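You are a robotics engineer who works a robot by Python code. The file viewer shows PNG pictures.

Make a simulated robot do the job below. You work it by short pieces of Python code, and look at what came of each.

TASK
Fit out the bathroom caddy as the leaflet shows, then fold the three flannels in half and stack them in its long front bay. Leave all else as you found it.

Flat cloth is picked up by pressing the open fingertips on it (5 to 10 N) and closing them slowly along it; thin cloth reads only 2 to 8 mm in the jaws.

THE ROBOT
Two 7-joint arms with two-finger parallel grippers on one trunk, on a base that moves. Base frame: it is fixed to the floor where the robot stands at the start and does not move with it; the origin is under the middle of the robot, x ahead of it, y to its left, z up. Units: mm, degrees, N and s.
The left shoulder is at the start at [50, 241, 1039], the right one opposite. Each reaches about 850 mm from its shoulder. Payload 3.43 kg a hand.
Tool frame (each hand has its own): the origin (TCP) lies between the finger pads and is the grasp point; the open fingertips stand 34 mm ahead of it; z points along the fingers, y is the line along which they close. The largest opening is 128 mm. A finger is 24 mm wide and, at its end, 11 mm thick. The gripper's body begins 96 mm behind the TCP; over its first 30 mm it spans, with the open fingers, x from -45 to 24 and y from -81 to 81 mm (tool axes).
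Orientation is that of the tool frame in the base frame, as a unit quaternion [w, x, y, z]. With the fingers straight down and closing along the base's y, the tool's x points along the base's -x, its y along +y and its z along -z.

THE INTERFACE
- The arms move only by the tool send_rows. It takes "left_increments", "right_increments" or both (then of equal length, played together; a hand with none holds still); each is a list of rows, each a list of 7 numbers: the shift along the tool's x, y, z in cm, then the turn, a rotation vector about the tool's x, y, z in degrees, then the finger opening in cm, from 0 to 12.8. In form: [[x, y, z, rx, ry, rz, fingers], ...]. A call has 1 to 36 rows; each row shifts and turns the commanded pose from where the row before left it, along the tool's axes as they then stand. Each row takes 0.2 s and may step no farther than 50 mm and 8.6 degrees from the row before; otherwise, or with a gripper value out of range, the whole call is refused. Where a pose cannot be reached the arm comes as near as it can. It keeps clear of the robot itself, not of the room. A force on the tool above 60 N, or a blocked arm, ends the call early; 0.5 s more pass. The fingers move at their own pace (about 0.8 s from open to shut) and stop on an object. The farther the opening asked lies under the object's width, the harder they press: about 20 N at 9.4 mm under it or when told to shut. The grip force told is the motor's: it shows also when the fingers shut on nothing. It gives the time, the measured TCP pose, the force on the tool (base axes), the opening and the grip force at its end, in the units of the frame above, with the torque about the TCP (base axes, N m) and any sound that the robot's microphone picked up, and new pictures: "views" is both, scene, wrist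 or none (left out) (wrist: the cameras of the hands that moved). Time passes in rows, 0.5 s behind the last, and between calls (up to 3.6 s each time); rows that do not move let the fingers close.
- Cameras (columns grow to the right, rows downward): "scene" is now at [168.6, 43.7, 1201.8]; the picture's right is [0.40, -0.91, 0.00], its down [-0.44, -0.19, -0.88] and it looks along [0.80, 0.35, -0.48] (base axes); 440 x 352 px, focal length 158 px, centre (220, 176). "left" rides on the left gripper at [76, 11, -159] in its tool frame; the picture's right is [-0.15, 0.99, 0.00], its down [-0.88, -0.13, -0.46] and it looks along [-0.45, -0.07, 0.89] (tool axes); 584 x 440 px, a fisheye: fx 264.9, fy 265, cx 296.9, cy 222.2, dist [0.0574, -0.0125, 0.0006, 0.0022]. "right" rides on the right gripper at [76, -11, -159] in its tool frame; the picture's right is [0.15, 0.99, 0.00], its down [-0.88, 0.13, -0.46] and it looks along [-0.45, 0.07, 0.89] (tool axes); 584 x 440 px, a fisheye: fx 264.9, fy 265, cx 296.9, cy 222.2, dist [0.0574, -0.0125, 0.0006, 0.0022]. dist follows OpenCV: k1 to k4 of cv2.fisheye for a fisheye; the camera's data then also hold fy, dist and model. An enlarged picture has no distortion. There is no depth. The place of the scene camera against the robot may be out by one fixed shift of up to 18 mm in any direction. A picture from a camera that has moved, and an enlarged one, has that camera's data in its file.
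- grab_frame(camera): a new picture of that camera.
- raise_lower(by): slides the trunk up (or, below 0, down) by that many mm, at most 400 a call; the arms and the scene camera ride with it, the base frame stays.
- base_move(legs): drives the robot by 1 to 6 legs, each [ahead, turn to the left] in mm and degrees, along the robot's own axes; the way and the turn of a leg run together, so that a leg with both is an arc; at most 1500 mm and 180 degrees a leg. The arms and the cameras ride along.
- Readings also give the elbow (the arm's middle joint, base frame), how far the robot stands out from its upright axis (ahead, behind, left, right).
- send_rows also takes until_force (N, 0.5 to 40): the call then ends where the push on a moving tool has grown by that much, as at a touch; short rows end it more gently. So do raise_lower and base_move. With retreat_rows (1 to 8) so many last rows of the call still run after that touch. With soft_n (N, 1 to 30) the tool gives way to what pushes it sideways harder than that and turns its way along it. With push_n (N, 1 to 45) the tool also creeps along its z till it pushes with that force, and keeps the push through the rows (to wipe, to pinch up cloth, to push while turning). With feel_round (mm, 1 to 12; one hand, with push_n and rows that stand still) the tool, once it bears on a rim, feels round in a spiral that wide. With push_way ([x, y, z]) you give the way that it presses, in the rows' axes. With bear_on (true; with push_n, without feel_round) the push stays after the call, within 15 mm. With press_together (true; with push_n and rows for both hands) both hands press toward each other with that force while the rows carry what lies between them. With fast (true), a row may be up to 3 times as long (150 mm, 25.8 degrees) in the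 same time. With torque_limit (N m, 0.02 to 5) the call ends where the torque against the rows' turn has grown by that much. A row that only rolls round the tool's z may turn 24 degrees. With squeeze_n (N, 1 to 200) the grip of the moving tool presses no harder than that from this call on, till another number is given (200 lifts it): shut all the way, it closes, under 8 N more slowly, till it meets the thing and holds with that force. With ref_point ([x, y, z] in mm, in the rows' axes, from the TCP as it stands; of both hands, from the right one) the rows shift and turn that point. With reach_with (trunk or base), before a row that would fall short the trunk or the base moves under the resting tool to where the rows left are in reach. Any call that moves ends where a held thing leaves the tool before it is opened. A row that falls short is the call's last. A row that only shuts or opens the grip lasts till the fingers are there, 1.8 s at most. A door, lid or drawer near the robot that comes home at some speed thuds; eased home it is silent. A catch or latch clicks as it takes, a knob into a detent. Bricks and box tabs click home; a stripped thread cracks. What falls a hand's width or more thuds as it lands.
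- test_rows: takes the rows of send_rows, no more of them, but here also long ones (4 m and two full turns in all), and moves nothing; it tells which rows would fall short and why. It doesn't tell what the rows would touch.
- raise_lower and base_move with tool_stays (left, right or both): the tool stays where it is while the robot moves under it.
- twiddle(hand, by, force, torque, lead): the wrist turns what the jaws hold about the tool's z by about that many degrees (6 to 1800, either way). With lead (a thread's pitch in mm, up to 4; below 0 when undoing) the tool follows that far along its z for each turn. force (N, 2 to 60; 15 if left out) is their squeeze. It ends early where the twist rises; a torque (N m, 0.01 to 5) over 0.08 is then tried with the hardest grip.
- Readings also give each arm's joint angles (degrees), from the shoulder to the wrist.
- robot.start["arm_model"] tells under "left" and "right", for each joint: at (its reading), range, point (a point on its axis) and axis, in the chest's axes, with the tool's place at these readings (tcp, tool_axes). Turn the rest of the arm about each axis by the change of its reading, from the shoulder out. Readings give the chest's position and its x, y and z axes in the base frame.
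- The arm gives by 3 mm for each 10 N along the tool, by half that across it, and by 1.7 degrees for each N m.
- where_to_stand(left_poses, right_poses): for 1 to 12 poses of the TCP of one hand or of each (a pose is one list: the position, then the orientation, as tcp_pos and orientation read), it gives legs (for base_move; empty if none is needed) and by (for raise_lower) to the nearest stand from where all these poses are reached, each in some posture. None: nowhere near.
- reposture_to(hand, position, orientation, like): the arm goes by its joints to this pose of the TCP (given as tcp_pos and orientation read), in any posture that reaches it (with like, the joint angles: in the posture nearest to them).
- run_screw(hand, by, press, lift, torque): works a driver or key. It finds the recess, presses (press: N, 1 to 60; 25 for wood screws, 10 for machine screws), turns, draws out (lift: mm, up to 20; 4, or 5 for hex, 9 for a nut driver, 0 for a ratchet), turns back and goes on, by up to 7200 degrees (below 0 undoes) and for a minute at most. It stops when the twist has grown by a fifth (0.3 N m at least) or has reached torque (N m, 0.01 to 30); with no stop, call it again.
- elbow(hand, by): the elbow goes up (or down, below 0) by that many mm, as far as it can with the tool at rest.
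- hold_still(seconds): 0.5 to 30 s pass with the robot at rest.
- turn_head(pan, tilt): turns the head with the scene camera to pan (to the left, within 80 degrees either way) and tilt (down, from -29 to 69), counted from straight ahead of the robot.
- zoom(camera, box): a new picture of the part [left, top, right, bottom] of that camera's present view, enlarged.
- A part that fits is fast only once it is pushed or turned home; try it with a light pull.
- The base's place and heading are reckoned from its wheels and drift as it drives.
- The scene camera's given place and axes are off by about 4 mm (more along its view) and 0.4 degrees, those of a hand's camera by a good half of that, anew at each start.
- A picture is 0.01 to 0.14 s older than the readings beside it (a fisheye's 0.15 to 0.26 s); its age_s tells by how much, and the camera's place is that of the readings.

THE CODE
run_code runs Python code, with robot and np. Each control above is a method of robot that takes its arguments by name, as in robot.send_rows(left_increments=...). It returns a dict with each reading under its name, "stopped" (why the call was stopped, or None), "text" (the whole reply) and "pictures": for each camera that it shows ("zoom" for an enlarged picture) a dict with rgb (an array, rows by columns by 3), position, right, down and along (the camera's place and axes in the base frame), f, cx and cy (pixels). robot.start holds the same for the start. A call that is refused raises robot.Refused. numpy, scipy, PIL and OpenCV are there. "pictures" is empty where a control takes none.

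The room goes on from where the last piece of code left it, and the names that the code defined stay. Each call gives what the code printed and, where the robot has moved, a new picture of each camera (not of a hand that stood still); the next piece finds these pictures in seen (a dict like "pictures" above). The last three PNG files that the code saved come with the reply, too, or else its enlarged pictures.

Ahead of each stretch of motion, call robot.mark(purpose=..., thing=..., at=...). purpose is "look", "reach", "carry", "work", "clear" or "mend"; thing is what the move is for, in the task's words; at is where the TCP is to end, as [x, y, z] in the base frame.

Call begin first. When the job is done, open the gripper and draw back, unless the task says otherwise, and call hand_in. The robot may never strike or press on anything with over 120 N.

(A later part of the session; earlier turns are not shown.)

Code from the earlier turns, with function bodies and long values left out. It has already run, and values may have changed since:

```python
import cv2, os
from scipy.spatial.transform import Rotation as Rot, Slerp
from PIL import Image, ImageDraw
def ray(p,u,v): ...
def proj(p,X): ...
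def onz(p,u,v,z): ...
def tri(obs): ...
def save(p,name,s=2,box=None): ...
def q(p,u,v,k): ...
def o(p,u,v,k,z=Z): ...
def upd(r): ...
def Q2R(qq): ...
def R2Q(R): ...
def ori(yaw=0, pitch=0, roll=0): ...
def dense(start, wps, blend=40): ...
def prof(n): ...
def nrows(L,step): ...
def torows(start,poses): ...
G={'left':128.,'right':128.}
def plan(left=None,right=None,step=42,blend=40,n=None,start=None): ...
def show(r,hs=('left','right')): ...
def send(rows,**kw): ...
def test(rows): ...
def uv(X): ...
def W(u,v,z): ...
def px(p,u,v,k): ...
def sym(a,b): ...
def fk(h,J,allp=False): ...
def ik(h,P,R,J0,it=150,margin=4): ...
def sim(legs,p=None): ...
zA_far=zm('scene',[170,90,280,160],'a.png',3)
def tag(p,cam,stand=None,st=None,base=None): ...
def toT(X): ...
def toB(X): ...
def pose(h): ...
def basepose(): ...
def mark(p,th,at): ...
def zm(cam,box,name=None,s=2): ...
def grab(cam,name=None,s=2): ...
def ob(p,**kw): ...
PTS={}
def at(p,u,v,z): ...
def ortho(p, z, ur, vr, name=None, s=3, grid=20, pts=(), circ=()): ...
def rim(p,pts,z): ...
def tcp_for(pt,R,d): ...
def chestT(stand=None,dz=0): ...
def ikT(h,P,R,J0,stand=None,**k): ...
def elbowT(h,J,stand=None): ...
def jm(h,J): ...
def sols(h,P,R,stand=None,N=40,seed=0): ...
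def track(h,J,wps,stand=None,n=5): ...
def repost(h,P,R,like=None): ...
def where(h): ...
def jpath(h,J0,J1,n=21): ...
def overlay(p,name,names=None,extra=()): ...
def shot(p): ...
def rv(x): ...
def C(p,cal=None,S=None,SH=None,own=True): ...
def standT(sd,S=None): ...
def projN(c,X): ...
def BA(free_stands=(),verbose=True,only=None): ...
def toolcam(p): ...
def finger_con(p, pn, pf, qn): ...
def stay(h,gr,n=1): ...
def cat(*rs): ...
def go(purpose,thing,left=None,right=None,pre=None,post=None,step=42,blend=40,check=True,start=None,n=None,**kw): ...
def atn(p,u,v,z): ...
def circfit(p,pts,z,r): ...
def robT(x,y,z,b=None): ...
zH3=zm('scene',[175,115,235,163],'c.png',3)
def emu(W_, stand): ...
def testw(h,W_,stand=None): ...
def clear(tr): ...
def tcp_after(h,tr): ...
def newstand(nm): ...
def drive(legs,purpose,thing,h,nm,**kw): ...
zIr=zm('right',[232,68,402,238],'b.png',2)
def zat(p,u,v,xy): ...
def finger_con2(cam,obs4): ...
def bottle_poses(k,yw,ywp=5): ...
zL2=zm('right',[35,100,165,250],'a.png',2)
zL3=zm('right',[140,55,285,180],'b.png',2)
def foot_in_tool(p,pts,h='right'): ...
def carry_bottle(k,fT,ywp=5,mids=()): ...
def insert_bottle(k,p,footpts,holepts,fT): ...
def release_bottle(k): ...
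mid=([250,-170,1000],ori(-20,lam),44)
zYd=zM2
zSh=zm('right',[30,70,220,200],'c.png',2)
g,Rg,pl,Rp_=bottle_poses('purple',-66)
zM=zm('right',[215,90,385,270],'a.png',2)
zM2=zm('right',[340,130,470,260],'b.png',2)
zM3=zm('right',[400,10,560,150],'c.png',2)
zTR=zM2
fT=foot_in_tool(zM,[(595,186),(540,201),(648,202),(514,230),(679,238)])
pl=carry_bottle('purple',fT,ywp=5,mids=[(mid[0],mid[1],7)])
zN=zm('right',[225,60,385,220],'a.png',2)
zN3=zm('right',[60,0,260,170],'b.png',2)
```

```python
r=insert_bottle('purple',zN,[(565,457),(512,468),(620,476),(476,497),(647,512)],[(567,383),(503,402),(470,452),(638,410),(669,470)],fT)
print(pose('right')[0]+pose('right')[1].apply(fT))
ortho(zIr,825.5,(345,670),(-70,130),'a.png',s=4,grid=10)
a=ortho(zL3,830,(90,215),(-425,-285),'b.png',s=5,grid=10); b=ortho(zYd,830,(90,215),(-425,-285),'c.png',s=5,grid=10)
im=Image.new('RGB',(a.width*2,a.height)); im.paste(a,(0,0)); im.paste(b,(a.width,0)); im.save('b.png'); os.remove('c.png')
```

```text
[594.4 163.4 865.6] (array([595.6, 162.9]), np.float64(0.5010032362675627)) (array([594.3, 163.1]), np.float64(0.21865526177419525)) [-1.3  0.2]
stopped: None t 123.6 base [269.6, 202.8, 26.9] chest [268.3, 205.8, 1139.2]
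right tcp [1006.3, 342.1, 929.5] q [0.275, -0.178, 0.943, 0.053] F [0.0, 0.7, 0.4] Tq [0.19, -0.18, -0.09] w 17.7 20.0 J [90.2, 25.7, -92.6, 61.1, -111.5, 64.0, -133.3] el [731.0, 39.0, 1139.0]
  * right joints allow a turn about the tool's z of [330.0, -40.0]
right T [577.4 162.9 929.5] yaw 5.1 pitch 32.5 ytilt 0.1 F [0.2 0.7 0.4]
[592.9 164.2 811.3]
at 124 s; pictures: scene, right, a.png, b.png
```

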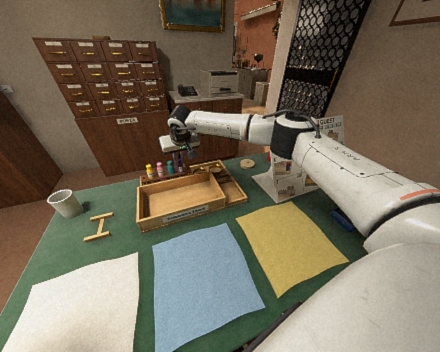

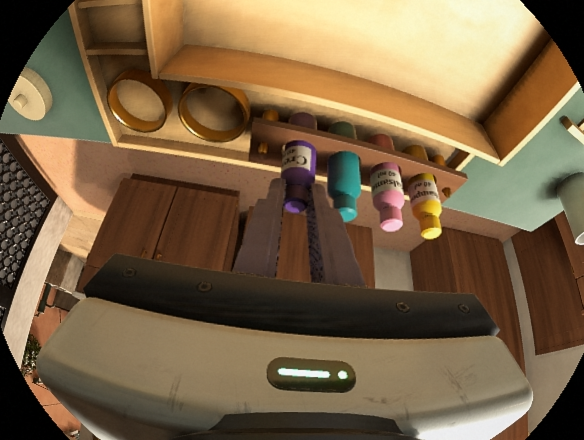

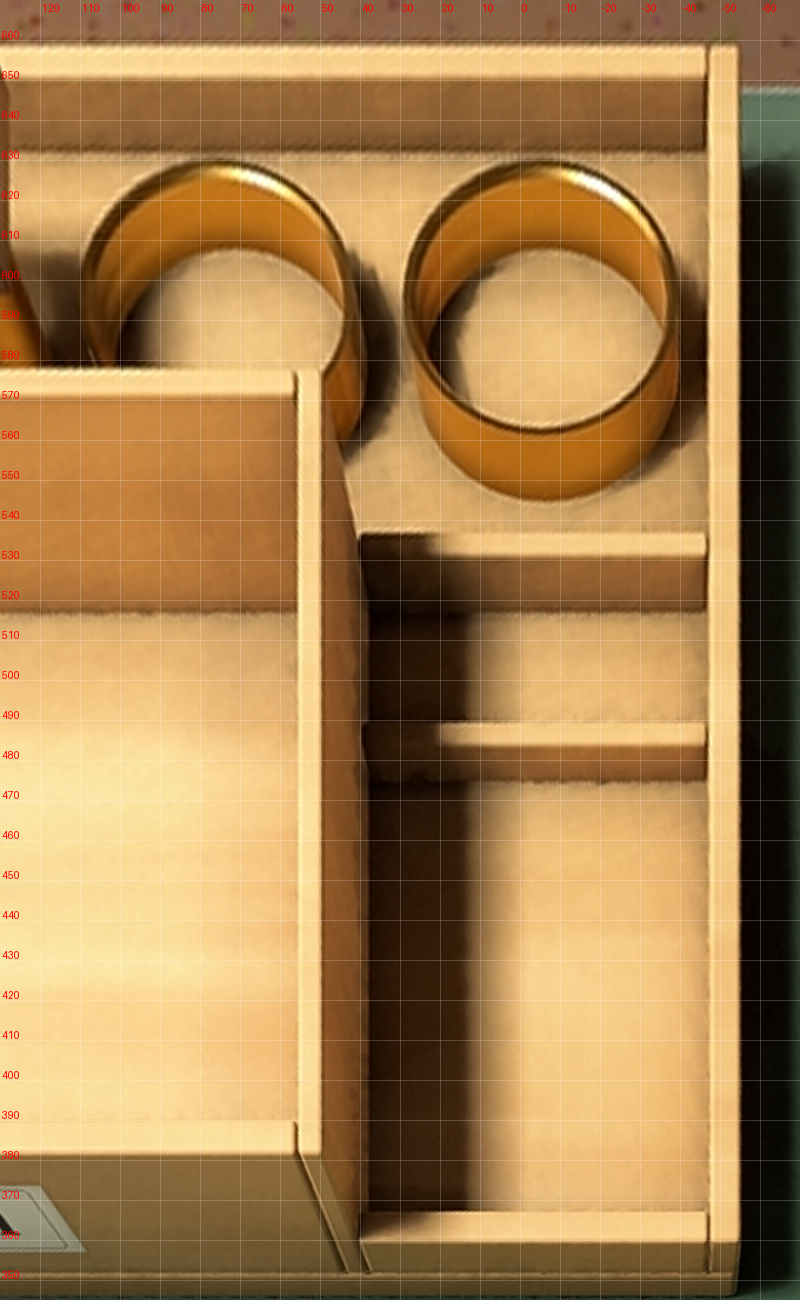

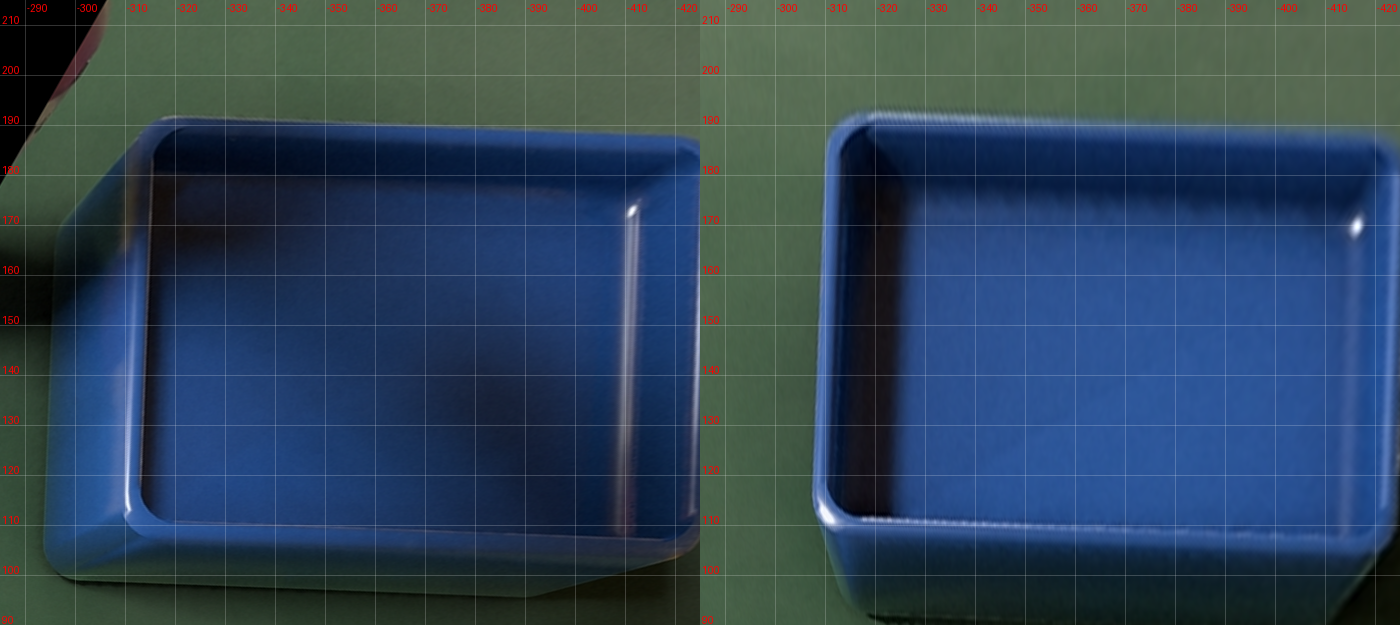

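```python
def pair(ps,z,ur,vr,name,s=5,grid=10):
    ims=[ortho(p,z,ur,vr,'_t.png',s=s,grid=grid) for p in ps]; os.remove('_t.png')
    im=Image.new('RGB',(ims[0].width*len(ims),ims[0].height))
    for i,a in enumerate(ims): im.paste(a,(i*a.width,0))
    im.save(name)
def line(p,pts,z):
    P=np.array([at(p,u,v,z)[:2] for u,v in pts]); return P
for z in(829,831,833):
    print(z,'rear',line(zL3,[(640,1018),(1030,886)],z).ravel(),line(zYd,[(440,860),(712,708)],z).ravel(),'| far',line(zL3,[(240,738),(550,1012)],z).ravel(),line(zYd,[(330,792),(405,860)],z).ravel(),'| near',line(zYd,[(685,525),(731,675)],z).ravel())
print('bottom front',line(zL3,[(300,567),(750,322)],801).ravel(),line(zYd,[(325,728),(590,482)],801).ravel(),'bottom near',line(zL3,[(840,355),(1070,728)],801).ravel(),'far',line(zM3,[(365,745),(470,925)],801).ravel())
DC=np.array([148.5,-367.3]); 
for yw in(-2.2,-182.2):
    g=np.r_[DC,850.3]; pl=np.array([426.5,-3,862])
    print(yw,testw('right',[([300,-100,980],ori(-45 if yw>-90 else -90,10)),(g+[0,0,60],ori(yw)),(g,ori(yw)),(g+[0,0,70],ori(yw)),(pl+[0,0,60],ori(-90)),(pl,ori(-90))]))
```

```text
829 rear [ 189.4 -413.2  192.8 -321.6] [ 188.9 -415.6  192.9 -316.3] | far [ 111.6 -426.7  180.8 -429.1] [ 113.8 -423.7  175.5 -426.6] | near [ 122.9 -307.4  183.4 -309.7]
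831 rear [ 188.1 -411.   191.4 -320.3] [ 186.8 -414.8  190.8 -316.6] | far [ 111.  -424.4  179.5 -426.9] [ 112.6 -422.9  173.5 -425.7] | near [ 121.6 -307.8  181.4 -310.1]
833 rear [ 186.7 -408.9  190.  -319. ] [ 184.7 -414.   188.7 -316.9] | far [ 110.3 -422.2  178.2 -424.6] [ 111.3 -422.   171.6 -424.8] | near [ 120.2 -308.2  179.4 -310.4]
bottom front [ 103.  -415.2  106.8 -317.5] [ 103.5 -415.   107.4 -315.3] bottom near [ 116.1 -308.4  184.6 -312.2] far [ 112.9 -423.   180.  -426. ]
-2.2 right hand would fall short: row 2, 3, 4, 5 (row 2: joint 7 at its end (1 is at the shoulder); short by 50.0 mm and 7.0 degrees; another posture of the arm reaches the last pose; with reach_with the robot looks for a place from which the rows are in reach)
-182.2 every row is in reach
at 124 s; pictures: scene
```

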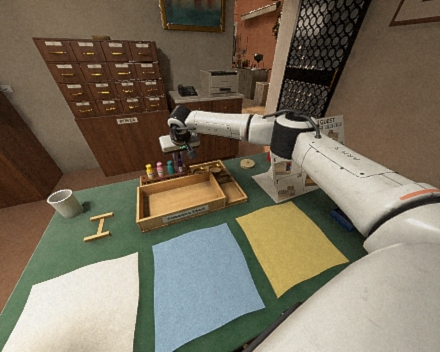

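```python
DC=np.array([147.3,-367.3]); Rg=ori(-182.3); g=np.r_[DC,850]
release_bottle('purple')
go('reach','soap dish',right=[([290,-110,975],ori(-85,10),100),(g+[0,0,70],Rg,128),(g,Rg,128)],post=stay('right',104,2),step=44,blend=45)
zO=zm('right',[170,90,430,300],'a.png',2); zO2=zm('scene',[140,148,255,240],'b.png',3)
```

```text
stopped: None t 125.4 base [269.6, 202.8, 26.9] chest [268.4, 205.8, 1139.2]
right tcp [983.9, 333.3, 973.2] q [0.271, -0.178, 0.944, 0.054] F [-0.3, -1.0, -2.4] Tq [0.36, -0.33, -0.2] w 29.8 0.1 J [94.6, 29.5, -91.5, 69.6, -110.1, 69.9, -130.6] el [732.0, 18.0, 1161.0]
  * right joints allow a turn about the tool's z of [330.0, -40.0]
right T [553.4 160.8 973.2] yaw 5.1 pitch 32.1 ytilt 0.3 F [-0.6 -0.9 -2.4]
stopped: None t 132.5 base [269.6, 202.8, 26.9] chest [268.4, 205.7, 1139.2]
right tcp [741.6, -288.1, 851.8] q [0.002, 0.993, 0.12, 0.0] F [-1.2, -1.1, 1.2] Tq [0.23, -0.3, -0.1] w 115.9 20.3 J [100.3, 117.2, -104.0, 95.1, -95.3, 85.6, -8.4] el [442.0, -296.0, 1112.0]
  * left_mean force [0.97, 1.31, 0.0]
  * right_mean force [-1.17, -1.18, 1.05]
  * right joints allow a turn about the tool's z of [180.0, -160.0]
right T [ 146.1 -367.3  851.8] yaw 177.4 pitch 0.0 ytilt 0.2 F [-1.5 -0.7  1.2]
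at 133 s; pictures: scene, right, a.png, b.png
```

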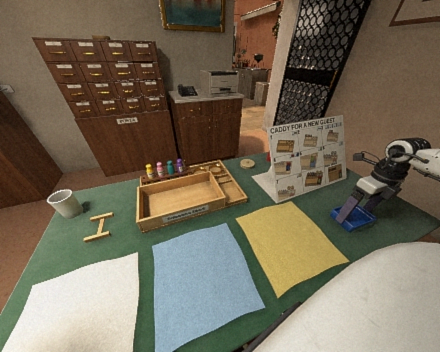

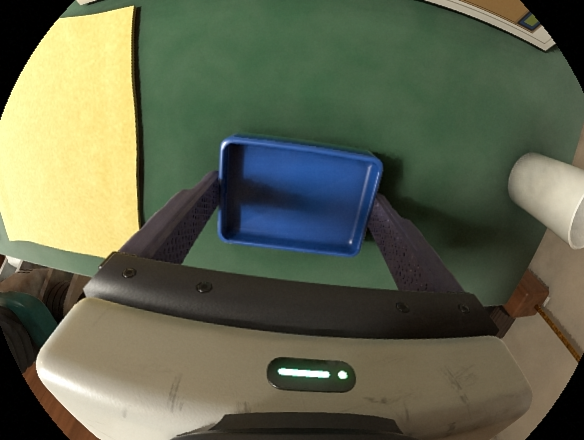

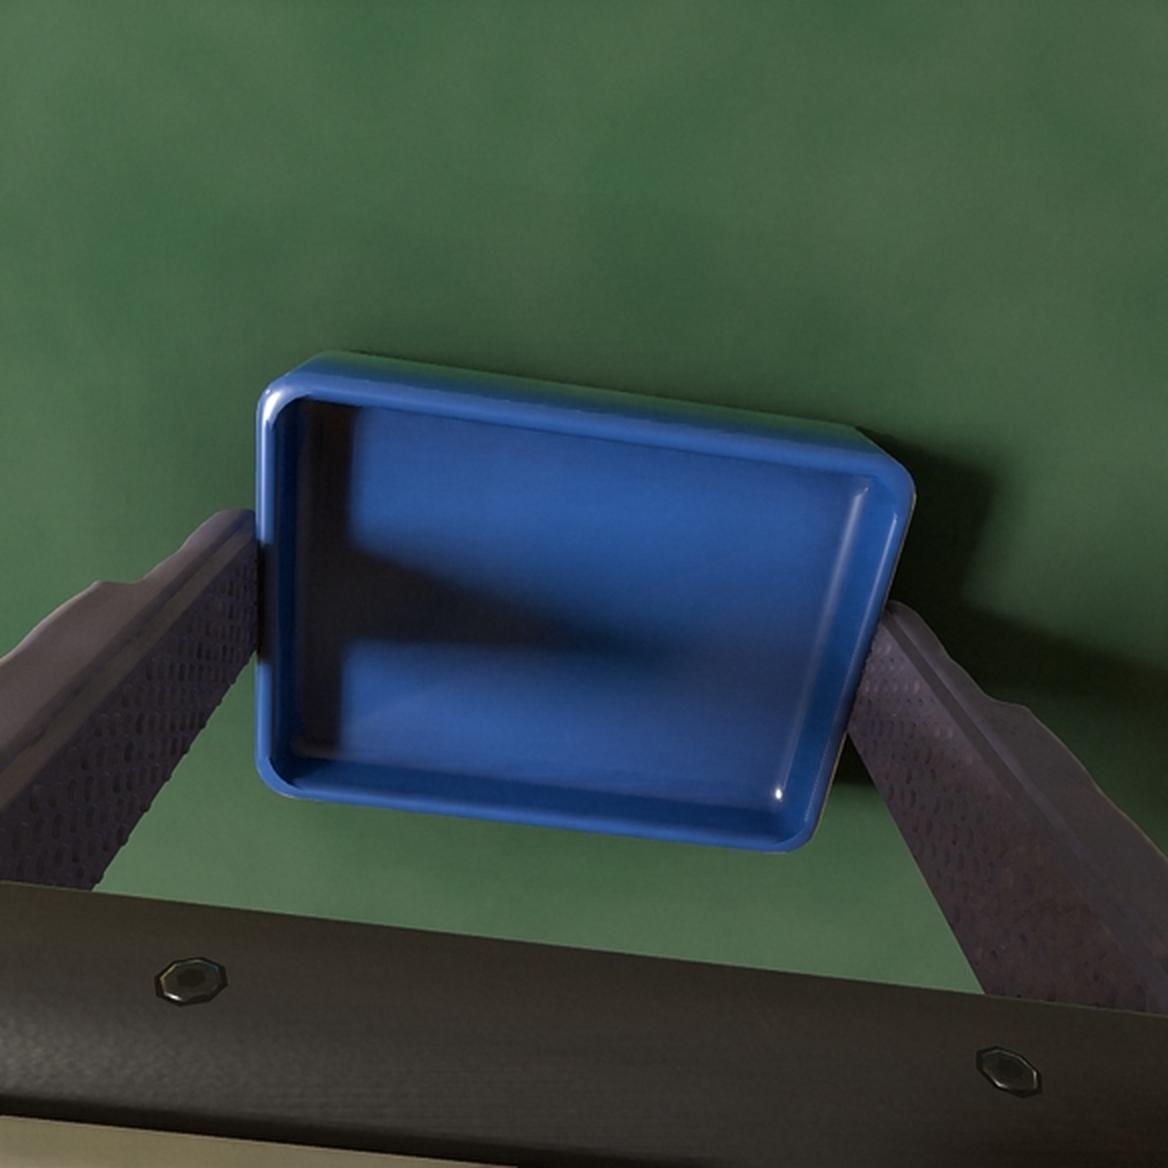

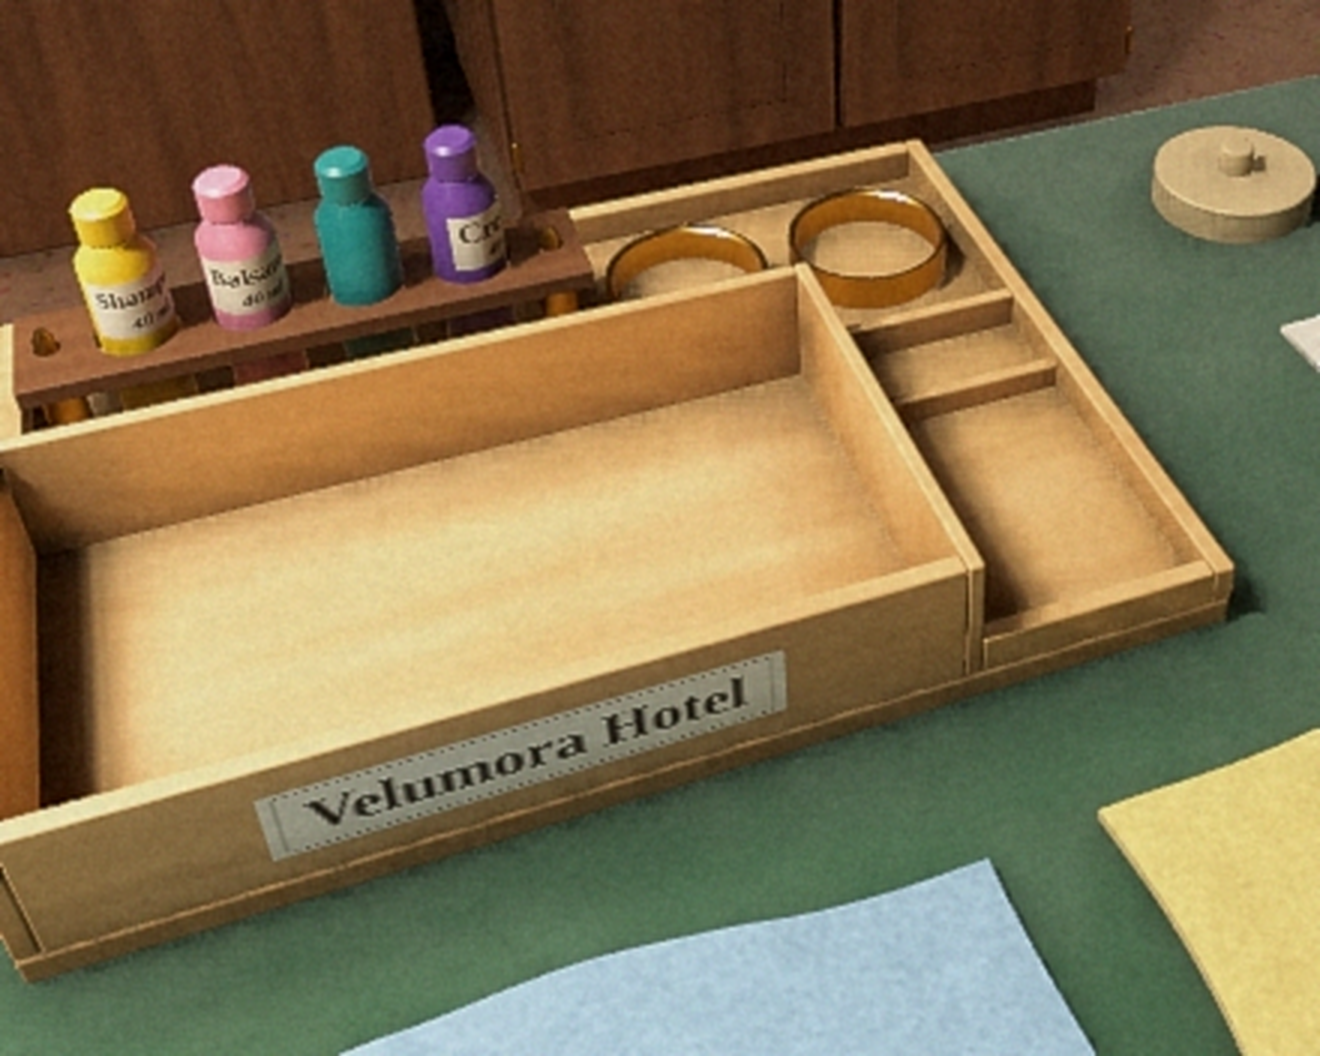

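```python
Pg,Rgm=pose('right')
def tl(p,pts,z): return np.array([Rgm.inv().apply(atn(p,u,v,z)-Pg) for u,v in pts])
a=tl(zO,[(335,351),(850,425)],801); b=tl(zO,[(300,799),(770,853)],830); c=tl(zO,[(257,420),(256,755),(914,505),(815,830)],829.5); d=tl(zO,[(310,394),(860,473)],831); e=tl(zO,[(310,786),(770,842)],831)
print(a,b,c,d,e)
cx=(d[:,0].mean()+e[:,0].mean())/2; print(cx,(a[:,0].mean()+b[:,0].mean())/2)
dT=np.array([cx,0,Pg[2]-799.7]); Rp_=ori(-90); pl=np.array([426.5,-3.1,811.4])-Rp_.apply(dT); print(pl)
go('carry','soap dish',right=[(Pg+[0,10,65],Rgm,104),([225,-45,pl[2]+68],ori(-115),104),(pl+[0,-4,66],Rp_,104),(pl+[0,0,55],Rp_,104)],step=40,blend=50)
zP=zm('right',[170,70,430,300],'a.png',2); zP2=zm('scene',[200,155,260,215],'b.png',3)
```

```text
[[ 42.9 -51.3  50.6]
 [ 43.7  52.1  51. ]] [[-42.3 -49.   21.6]
 [-41.5  50.8  22. ]] [[ 34.  -58.6  22.1]
 [-33.3 -58.3  22.1]
 [ 36.1  58.9  22.5]
 [-34.7  59.   22.6]] [[ 40.1 -49.3  20.6]
 [ 40.6  47.2  21. ]] [[-38.2 -46.9  20.6]
 [-38.1  49.8  21. ]]
1.1022507417620595 0.7069589203963673
[426.5  -4.2 863.5]
stopped: None t 136.9 base [269.6, 202.8, 26.9] chest [268.6, 205.7, 1138.9]
right tcp [907.6, 140.2, 919.6] q [0.001, 0.599, 0.801, 0.0] F [-0.5, -0.6, -0.7] Tq [0.17, -0.24, 0.09] w 115.9 20.3 J [95.7, 49.8, -96.0, 77.1, -86.2, 89.3, -52.5] el [714.0, -90.0, 1158.0]
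  * right joints allow a turn about the tool's z of [220.0, -120.0]
right T [425.9  -3.  919.6] yaw -89.9 pitch 0.1 ytilt 0.1 F [-0.6 -0.4 -0.7]
at 137 s; pictures: scene, right, a.png, b.png
```

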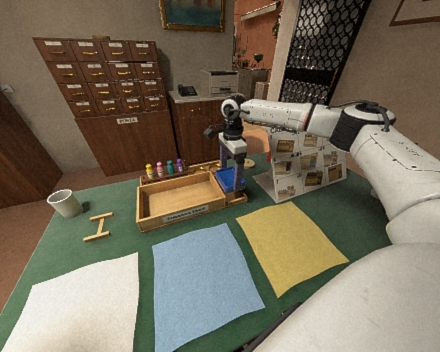

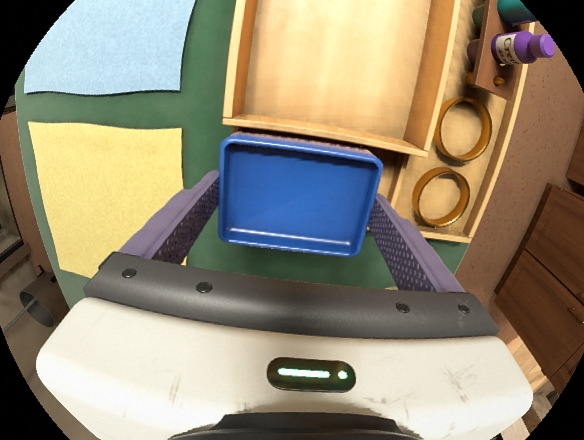

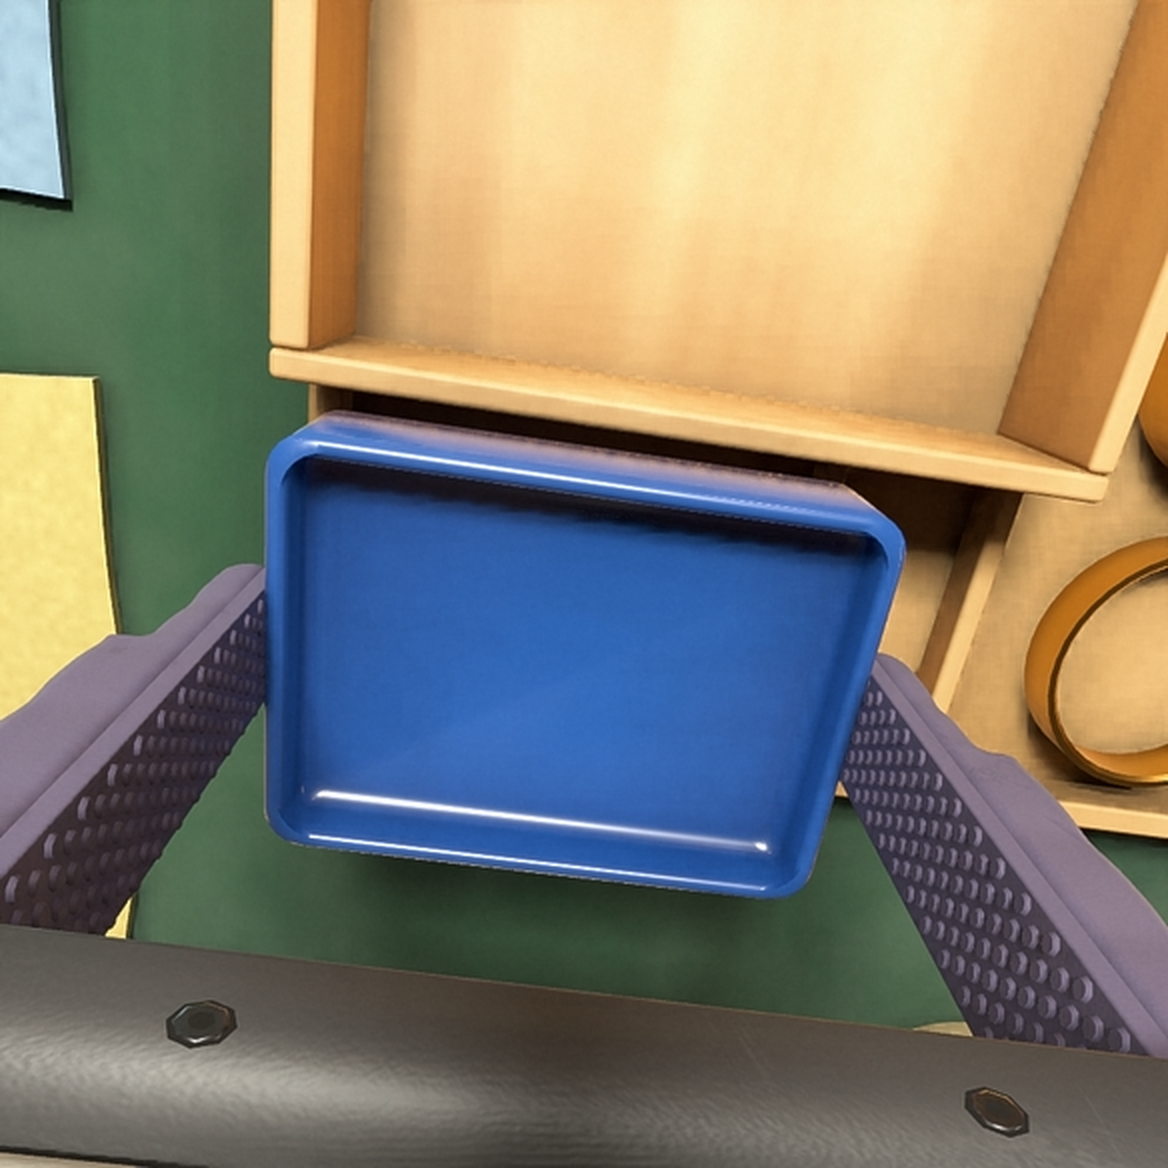

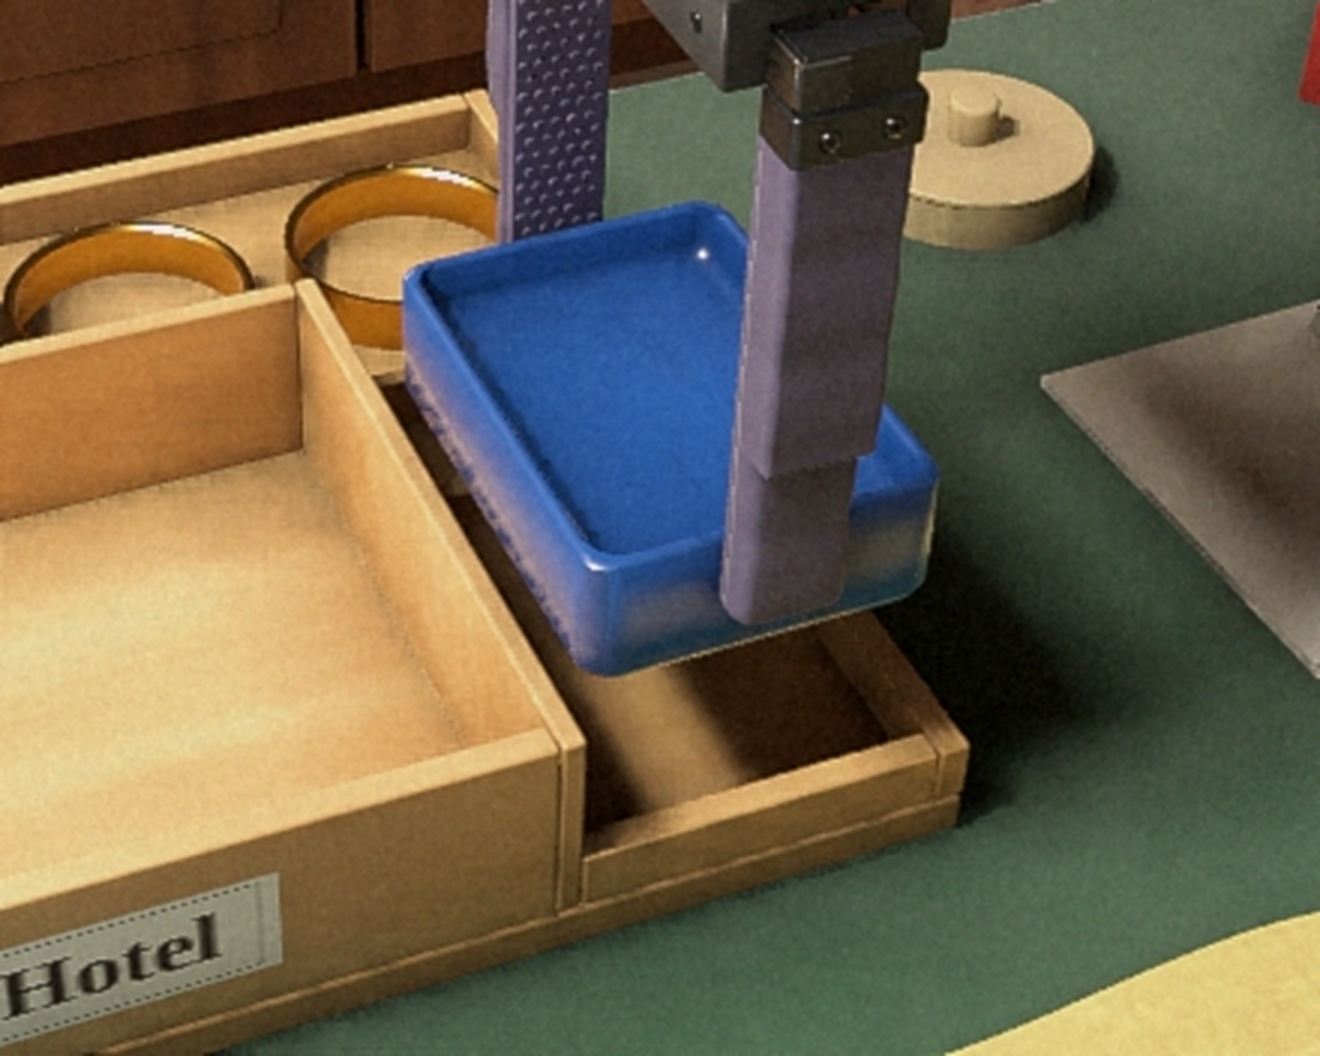

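```python
P,R=pose('right'); zb=P[2]-dT[2]
w1,w2=atn(zP,270,377,861.5),atn(zP,1103,502,861.5); e1,e2=atn(zP,335,411,zb+1.3),atn(zP,845,482,zb+1.3)
print(w1,w2,e1,e2,PTS['cFRh'],PTS['cMRt'])
print('dish ends',atn(zP,266,480,zb+30),atn(zP,266,800,zb+30),atn(zP,904,560,zb+30),atn(zP,812,875,zb+30),'far',atn(zP,305,846,zb+30.3),atn(zP,765,899,zb+30.3))
print('divider',atn(zP,815,470,822),'front inner',atn(zP,322,400,825.5))
print('div top from zIr',tri([(C(zIr),(163+.5)/2-.5,(580+.5)/2-.5),(C(zN3),(591+.5)/2-.5,(388+.5)/2-.5)]),tri([(C(zIr),(140+.5)/2-.5,(693+.5)/2-.5),(C(zN3),(686+.5)/2-.5,(628+.5)/2-.5)]))
```

```text
[359.4  41.8 861.5] [538.2  42.4 861.5] [374.3  38.3 868.8] [479.5  39.6 868.8] [359.7  41.8 862. ] [536.   41.6 861.9]
dish ends [368.3  29.4 897.5] [368.8 -36.6 897.5] [485.5  31.9 897.5] [486.5 -38.4 897.5] far [377.2 -46.6 897.8] [477.7 -45.8 897.8]
divider [485.3  34.  822. ] front inner [362.5  33.3 825.5]
div top from zIr (array([487.9, -46.3, 820.9]), array([0.3, 0.3])) (array([531.7, -45.8, 825.6]), array([0.4, 0.4]))
at 137 s; pictures: none, as the robot has not moved
```

```python
R2=Rot.from_euler('z',-.4,degrees=True)*R
go('carry','soap dish',right=[(P+[.2,1.3,-4],R2,104),(np.r_[P[:2]+[.2,1.3],861.2],R2,104)],step=5,blend=3,until_force=5)
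zP=zm('right',[170,70,430,300],'a.png',1.5); zP2=zm('scene',[200,155,260,215],'b.png',2)
```

```text
stopped: stopped in row 14 (right hand): the force on the tool changed by as much as was asked; the commanded pose now lies on the row's line, as far along as the tool got t 140.4 base [269.6, 202.8, 26.9] chest [268.4, 205.7, 1138.9]
right tcp [907.4, 141.3, 863.6] q [0.001, 0.6, 0.8, 0.0] F [-0.6, -1.1, 1.3] Tq [0.37, -0.06, -0.1] w 115.9 20.2 J [89.8, 49.4, -97.1, 76.7, -88.5, 83.0, -52.3] el [716.0, -88.0, 1136.0]
  * right joints allow a turn about the tool's z of [220.0, -120.0]
  * stopped in row 14 (right hand) the force on the tool changed by as much as was asked; the commanded pose now lies on the row's line, as far along as the tool got
right T [426.   -1.9 863.6] yaw -90.1 pitch 0.1 ytilt 0.1 F [-0.9 -0.9  1.3]
at 140 s; pictures: scene, right, a.png, b.png
```

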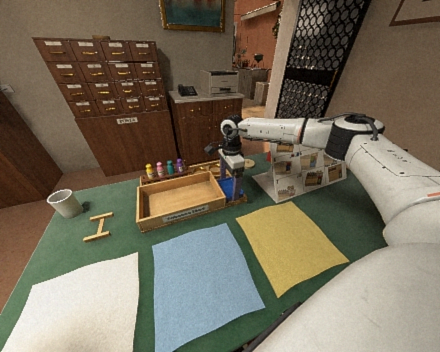

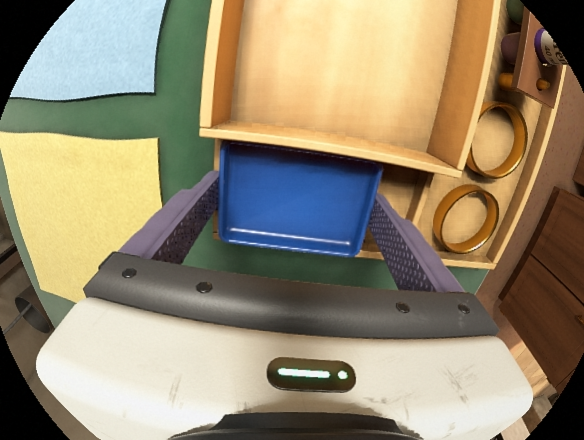

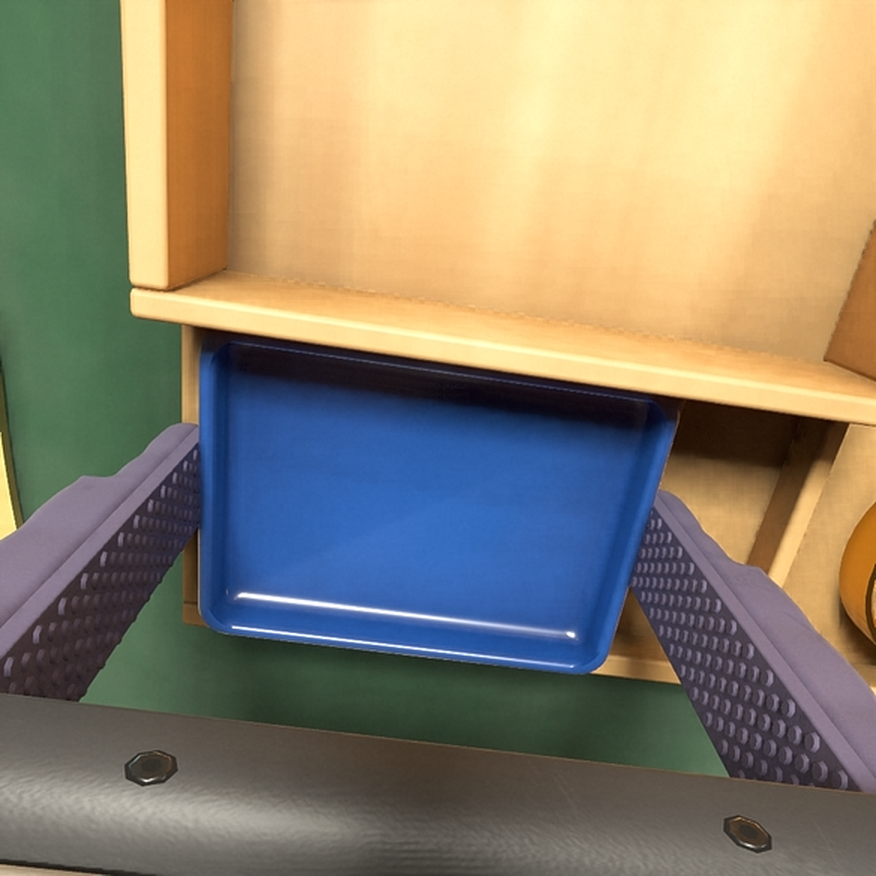

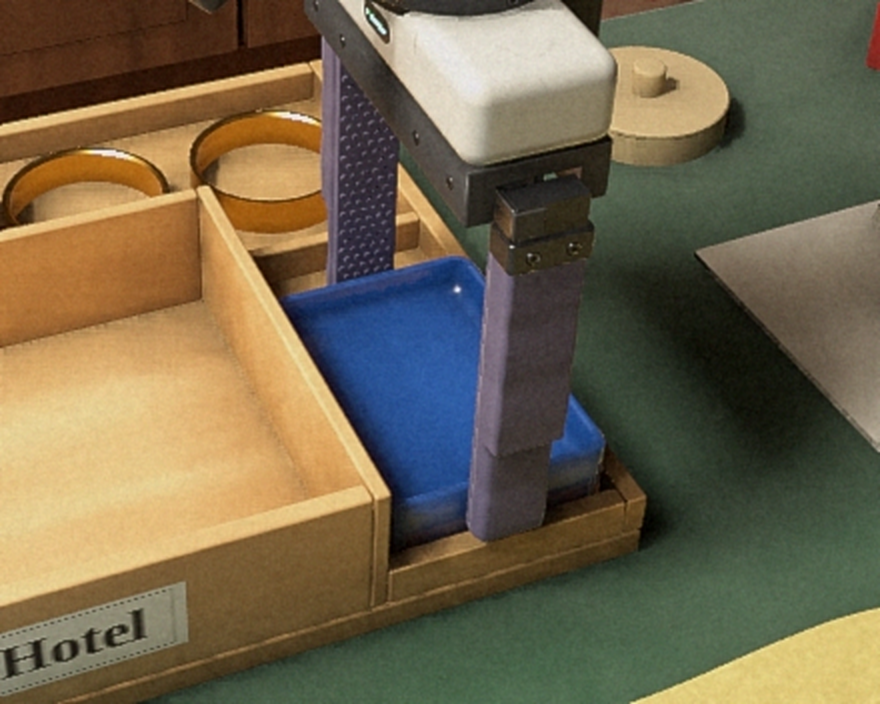

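```python
P,R=pose('right'); G['right']=126
go('clear','soap dish',right=[(P+[-3,-3,65],R,126)],pre=stay('right',126,2),step=28)
zQ=zm('scene',[245,105,360,210],'a.png',3); zQ2=zm('right',[170,70,530,300],'b.png',2)
```

```text
stopped: None t 142.5 base [269.6, 202.8, 26.9] chest [268.5, 205.8, 1138.9]
right tcp [904.5, 137.1, 928.4] q [0.001, 0.6, 0.8, 0.0] F [-0.8, -0.3, -0.4] Tq [0.3, -0.16, -0.15] w 125.9 0.1 J [95.8, 50.8, -94.4, 78.3, -86.6, 90.8, -52.0] el [713.0, -95.0, 1159.0]
  * right joints allow a turn about the tool's z of [220.0, -120.0]
right T [422.1  -5.1 928.4] yaw -90.1 pitch 0.1 ytilt 0.1 F [-0.9 -0.1 -0.4]
at 143 s; pictures: scene, right, a.png, b.png
```

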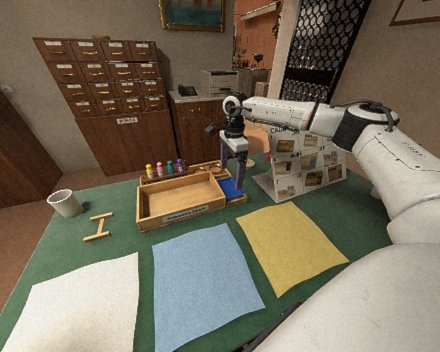

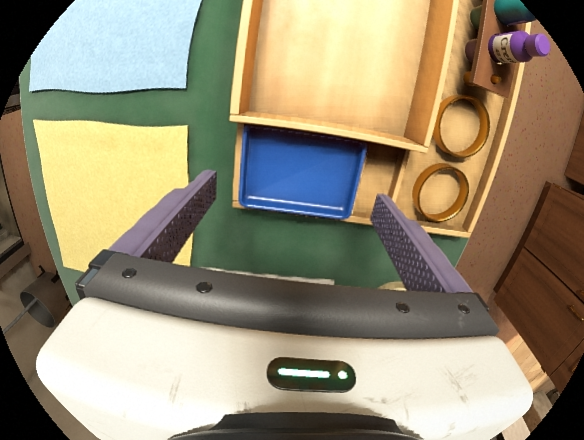

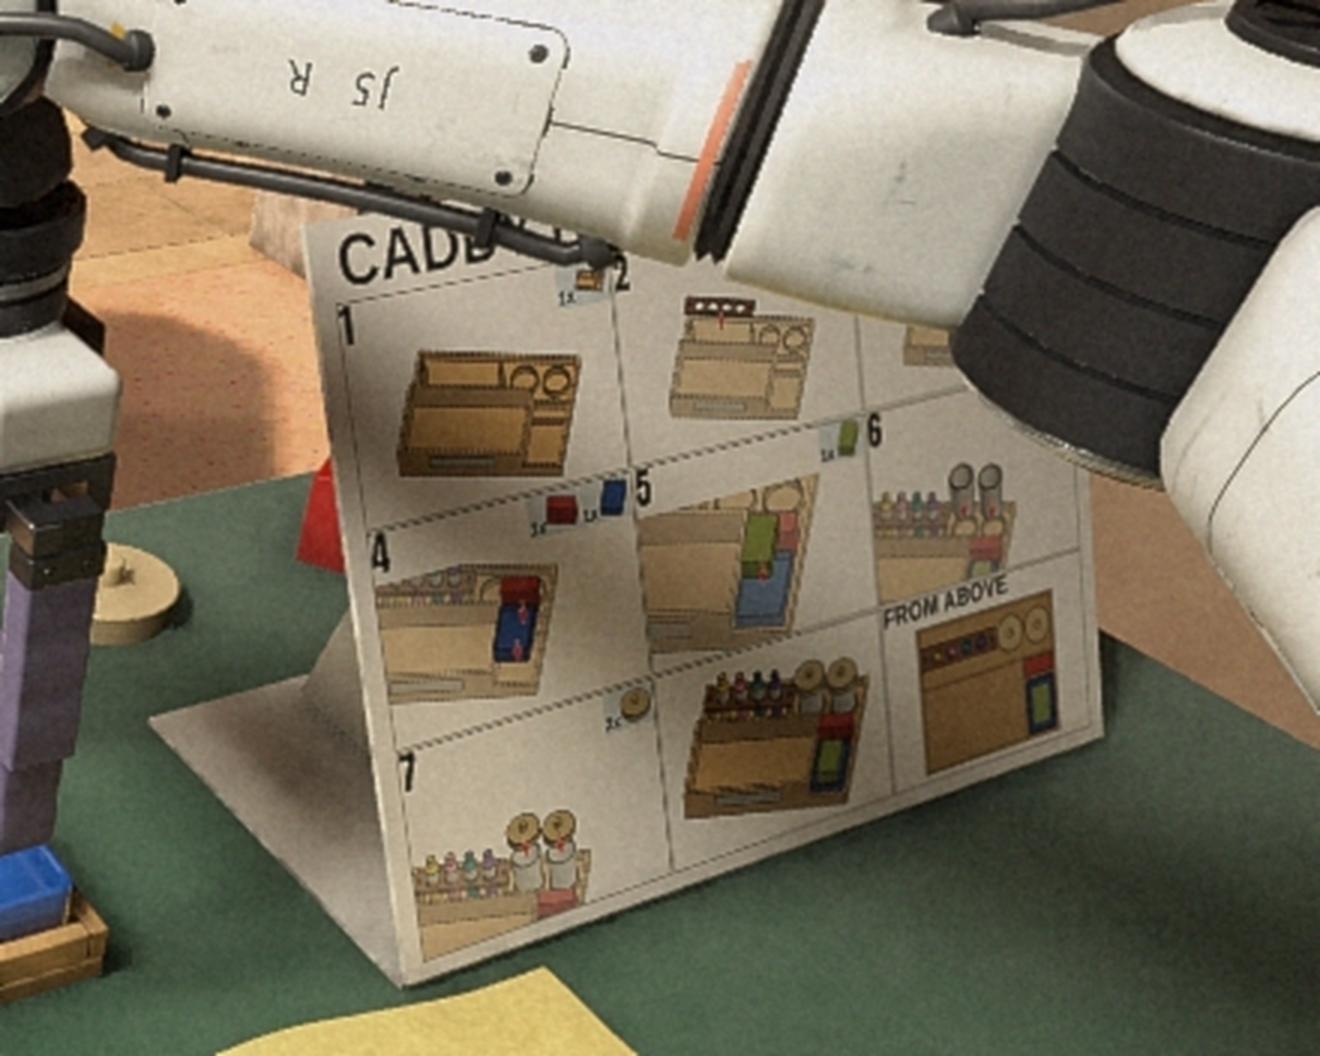

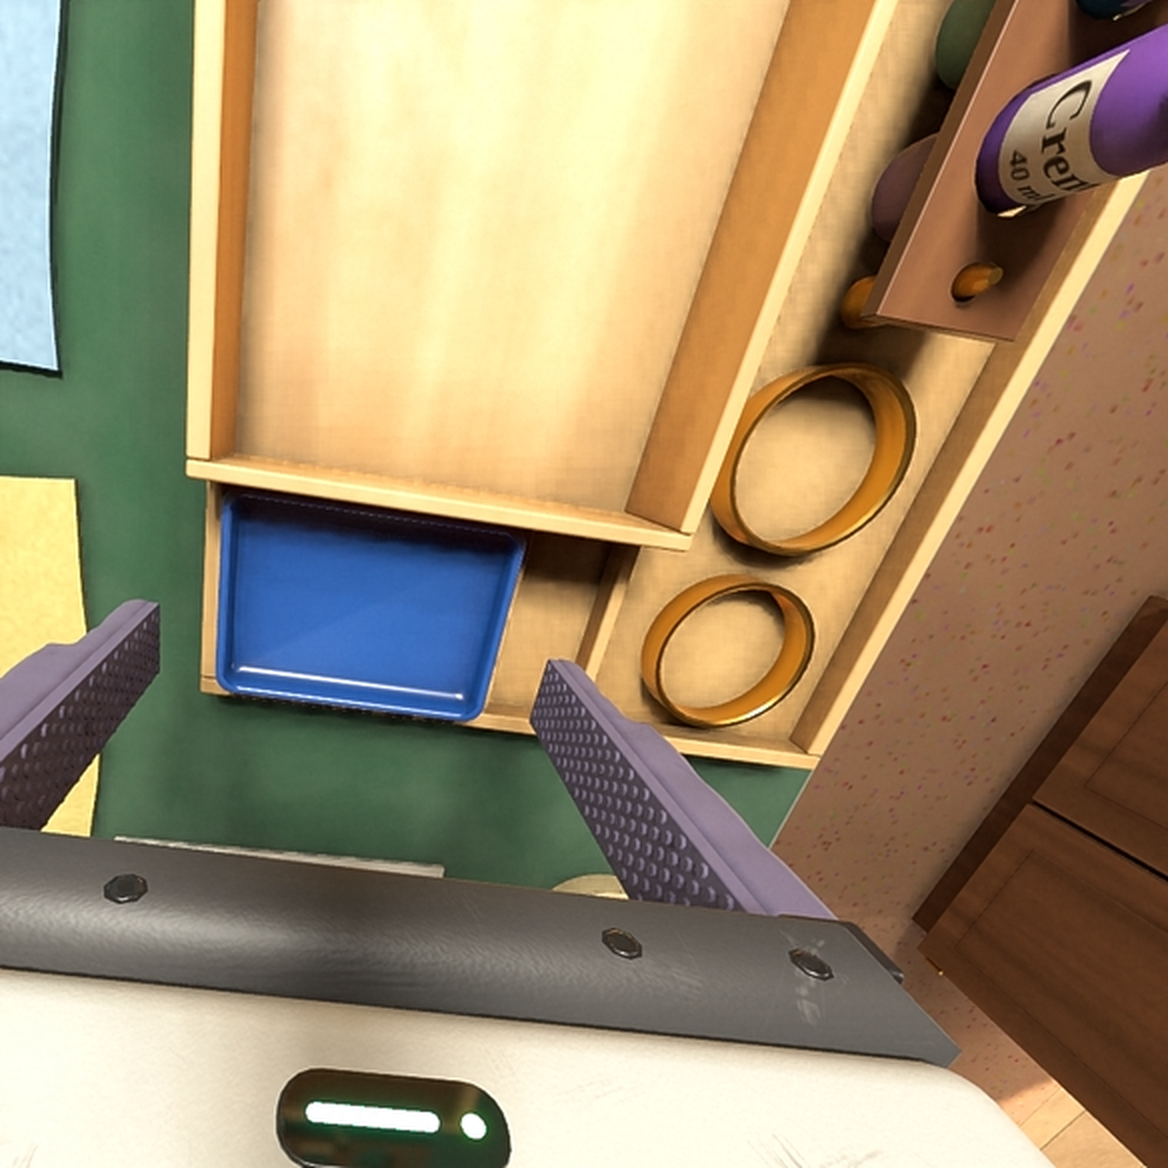

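```python
def T2(*obs): return tri([(C(p),(u+.5)/p['k']-.5,(v+.5)/p['k']-.5) for p,u,v in obs])
LT=T2((zQ,301,225),(zA_far,488,124)); print(LT, at(zA_far,535,18,LT[0][2]), at(zQ,1104,737,802),at(zQ,404,988,800),at(zQ,149,718,802))
print('rings',rim(zQ2,[(835,365),(916,425),(790,556),(730,485),(880,510),(765,410)],825.8),rim(zQ2,[(750,587),(815,640),(715,728),(657,670),(790,695),(685,612)],825.8))
for z in(850,853): print('box',[at(zH3,u,v,z)[:2] for u,v in[(301,409),(384,390),(503,468),(414,487)]],[at(zH3,u,v,800)[:2] for u,v in[(316,562),(427,644),(516,624)]])
TR=np.array([188.3,-607.,868]); lamT=24
Rg=ori(-66,lamT); g=tcp_for(TR,Rg,12)
print('pick',testw('right',[([235,-90,960],ori(-80,10)),(g+[0,0,75],Rg),(g,Rg),(g+[0,0,90],Rg)]))
for stand in[(900,-200,180,1139),(900,-200,180,1220)]:
    print(stand)
    park=(robT(400,-300,stand[3]-80,stand),ori(180,lamT))
    for yw in(90,120,-90,-120):
        Rp_=ori(yw,lamT); pl=tcp_for([595,-4,880],Rp_,12); print(' tumR',yw,testw('right',[park,(pl+[0,0,50],Rp_),(pl,Rp_)],stand))
    Rq=ori(90,lamT); g2=tcp_for([547.5,585,868],Rq,12); pl2=tcp_for([595,76,880],Rq,12)
    print(' tumL',testw('right',[park,(g2+[0,0,100],Rq),(g2,Rq),(g2+[0,0,130],Rq),(pl2+[0,0,120],Rq),(pl2,Rq)],stand))
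    print(' lid1',testw('right',[park,([595,-170,900],ori(180)),([595,-170,850],ori(180)),([595,76,980],ori(150)),([595,76,950],ori(150))],stand))
    parkL=(robT(400,300,stand[3]-80,stand),ori(180,22))
    print(' box',testw('left',[parkL,([610,-335,930],ori(128,15)),([610,-335,868],ori(128,15)),([512,-10,930],ori(90,15)),([512,-10,880],ori(90,15))],stand))
    print(' soap',testw('left',[parkL,([490,-625,930],ori(180,20)),([490,-625,840],ori(180,20)),([620,-600,950],ori(180,20)),([600,-100,950],ori(180,20)),([435,-2,930],ori(180,20)),([435,-2,870],ori(180,20))],stand))
```

```text
(array([ 458.9, -160.2, 1062.6]), array([0.1, 0.1])) [ 470.2 -584.9 1062.6] [ 320.  -588.4  802. ] [ 309.2 -166.   800. ] [ 498.8 -159.1  802. ]
rings [596.5  77.5  34.4   0.4] [597.1  -4.4  34.5   0.7]
box [array([ 650.4, -387.7]), array([ 625.9, -407.1]), array([ 574.6, -341. ]), array([ 600.5, -323.1])] [array([ 648.3, -377. ]), array([ 598.9, -313.8]), array([ 572.3, -331.3])]
box [array([ 648.4, -379.9]), array([ 624.1, -399.2]), array([ 573.2, -333.5]), array([ 598.9, -315.8])] [array([ 648.3, -377. ]), array([ 598.9, -313.8]), array([ 572.3, -331.3])]
pick every row is in reach
(900, -200, 180, 1139)
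 tumR 90 every row is in reach
 tumR 120 every row is in reach
 tumR -90 right hand would fall short: row 2, 3 (row 2: joint 7 at its end (1 is at the shoulder); short by 86.0 mm and 43.0 degrees; another posture of the arm reaches the last pose; with reach_with the robot looks for a place from which the rows are in reach)
 tumR -120 right hand would fall short: row 2, 3 (row 2: joint 4 at its end (1 is at the shoulder); short by 54.0 mm and 17.0 degrees; the last pose is in reach with the trunk moved by 50.0 mm; with reach_with the robot looks for a place from which the rows are in reach)
 tumL every row is in reach
 lid1 every row is in reach
 box left hand would fall short: row 2, 3, 4, 5 (row 2: joint 4 at its end (1 is at the shoulder); short by 80.0 mm and 17.0 degrees; another posture of the arm reaches the last pose; with reach_with the robot looks for a place from which the rows are in reach)
 soap left hand would fall short: row 4, 5, 6, 7 (row 4: joint 4 at its end (1 is at the shoulder); short by 16.0 mm and 0.0 degrees; no clear posture reaches the last pose from here; it does with the tool turned by [-13.0, -6.0, -5.0] degrees about the base axes; with reach_with the robot looks for a place from which the rows are in reach)
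(900, -200, 180, 1220)
 tumR 90 every row is in reach
 tumR 120 right hand would fall short: row 2 (row 2: joint 4 at its end (1 is at the shoulder); short by 118.0 mm and 29.0 degrees; another posture of the arm reaches the last pose; with reach_with the robot looks for a place from which the rows are in reach)
 tumR -90 right hand would fall short: row 2, 3 (row 2: joint 7 at its end (1 is at the shoulder); short by 117.0 mm and 44.0 degrees; another posture of the arm reaches the last pose; with reach_with the robot looks for a place from which the rows are in reach)
 tumR -120 right hand would fall short: row 2 (row 2: joint 4 at its end (1 is at the shoulder); short by 105.0 mm and 25.0 degrees; another posture of the arm reaches the last pose; with reach_with the robot looks for a place from which the rows are in reach)
 tumL every row is in reach
 lid1 every row is in reach
 box left hand would fall short: row 2, 3, 4, 5 (row 2: joint 4 at its end (1 is at the shoulder); short by 132.0 mm and 23.0 degrees; another posture of the arm reaches the last pose; with reach_with the robot looks for a place from which the rows are in reach)
 soap left hand would fall short: row 4, 5, 6, 7 (row 4: joint 4 at its end (1 is at the shoulder); short by 8.0 mm and 0.0 degrees; no clear posture reaches the last pose from here; it does with the tool turned by [-13.0, -6.0, -5.0] degrees about the base axes; with reach_with the robot looks for a place from which the rows are in reach)
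at 143 s; pictures: scene
```

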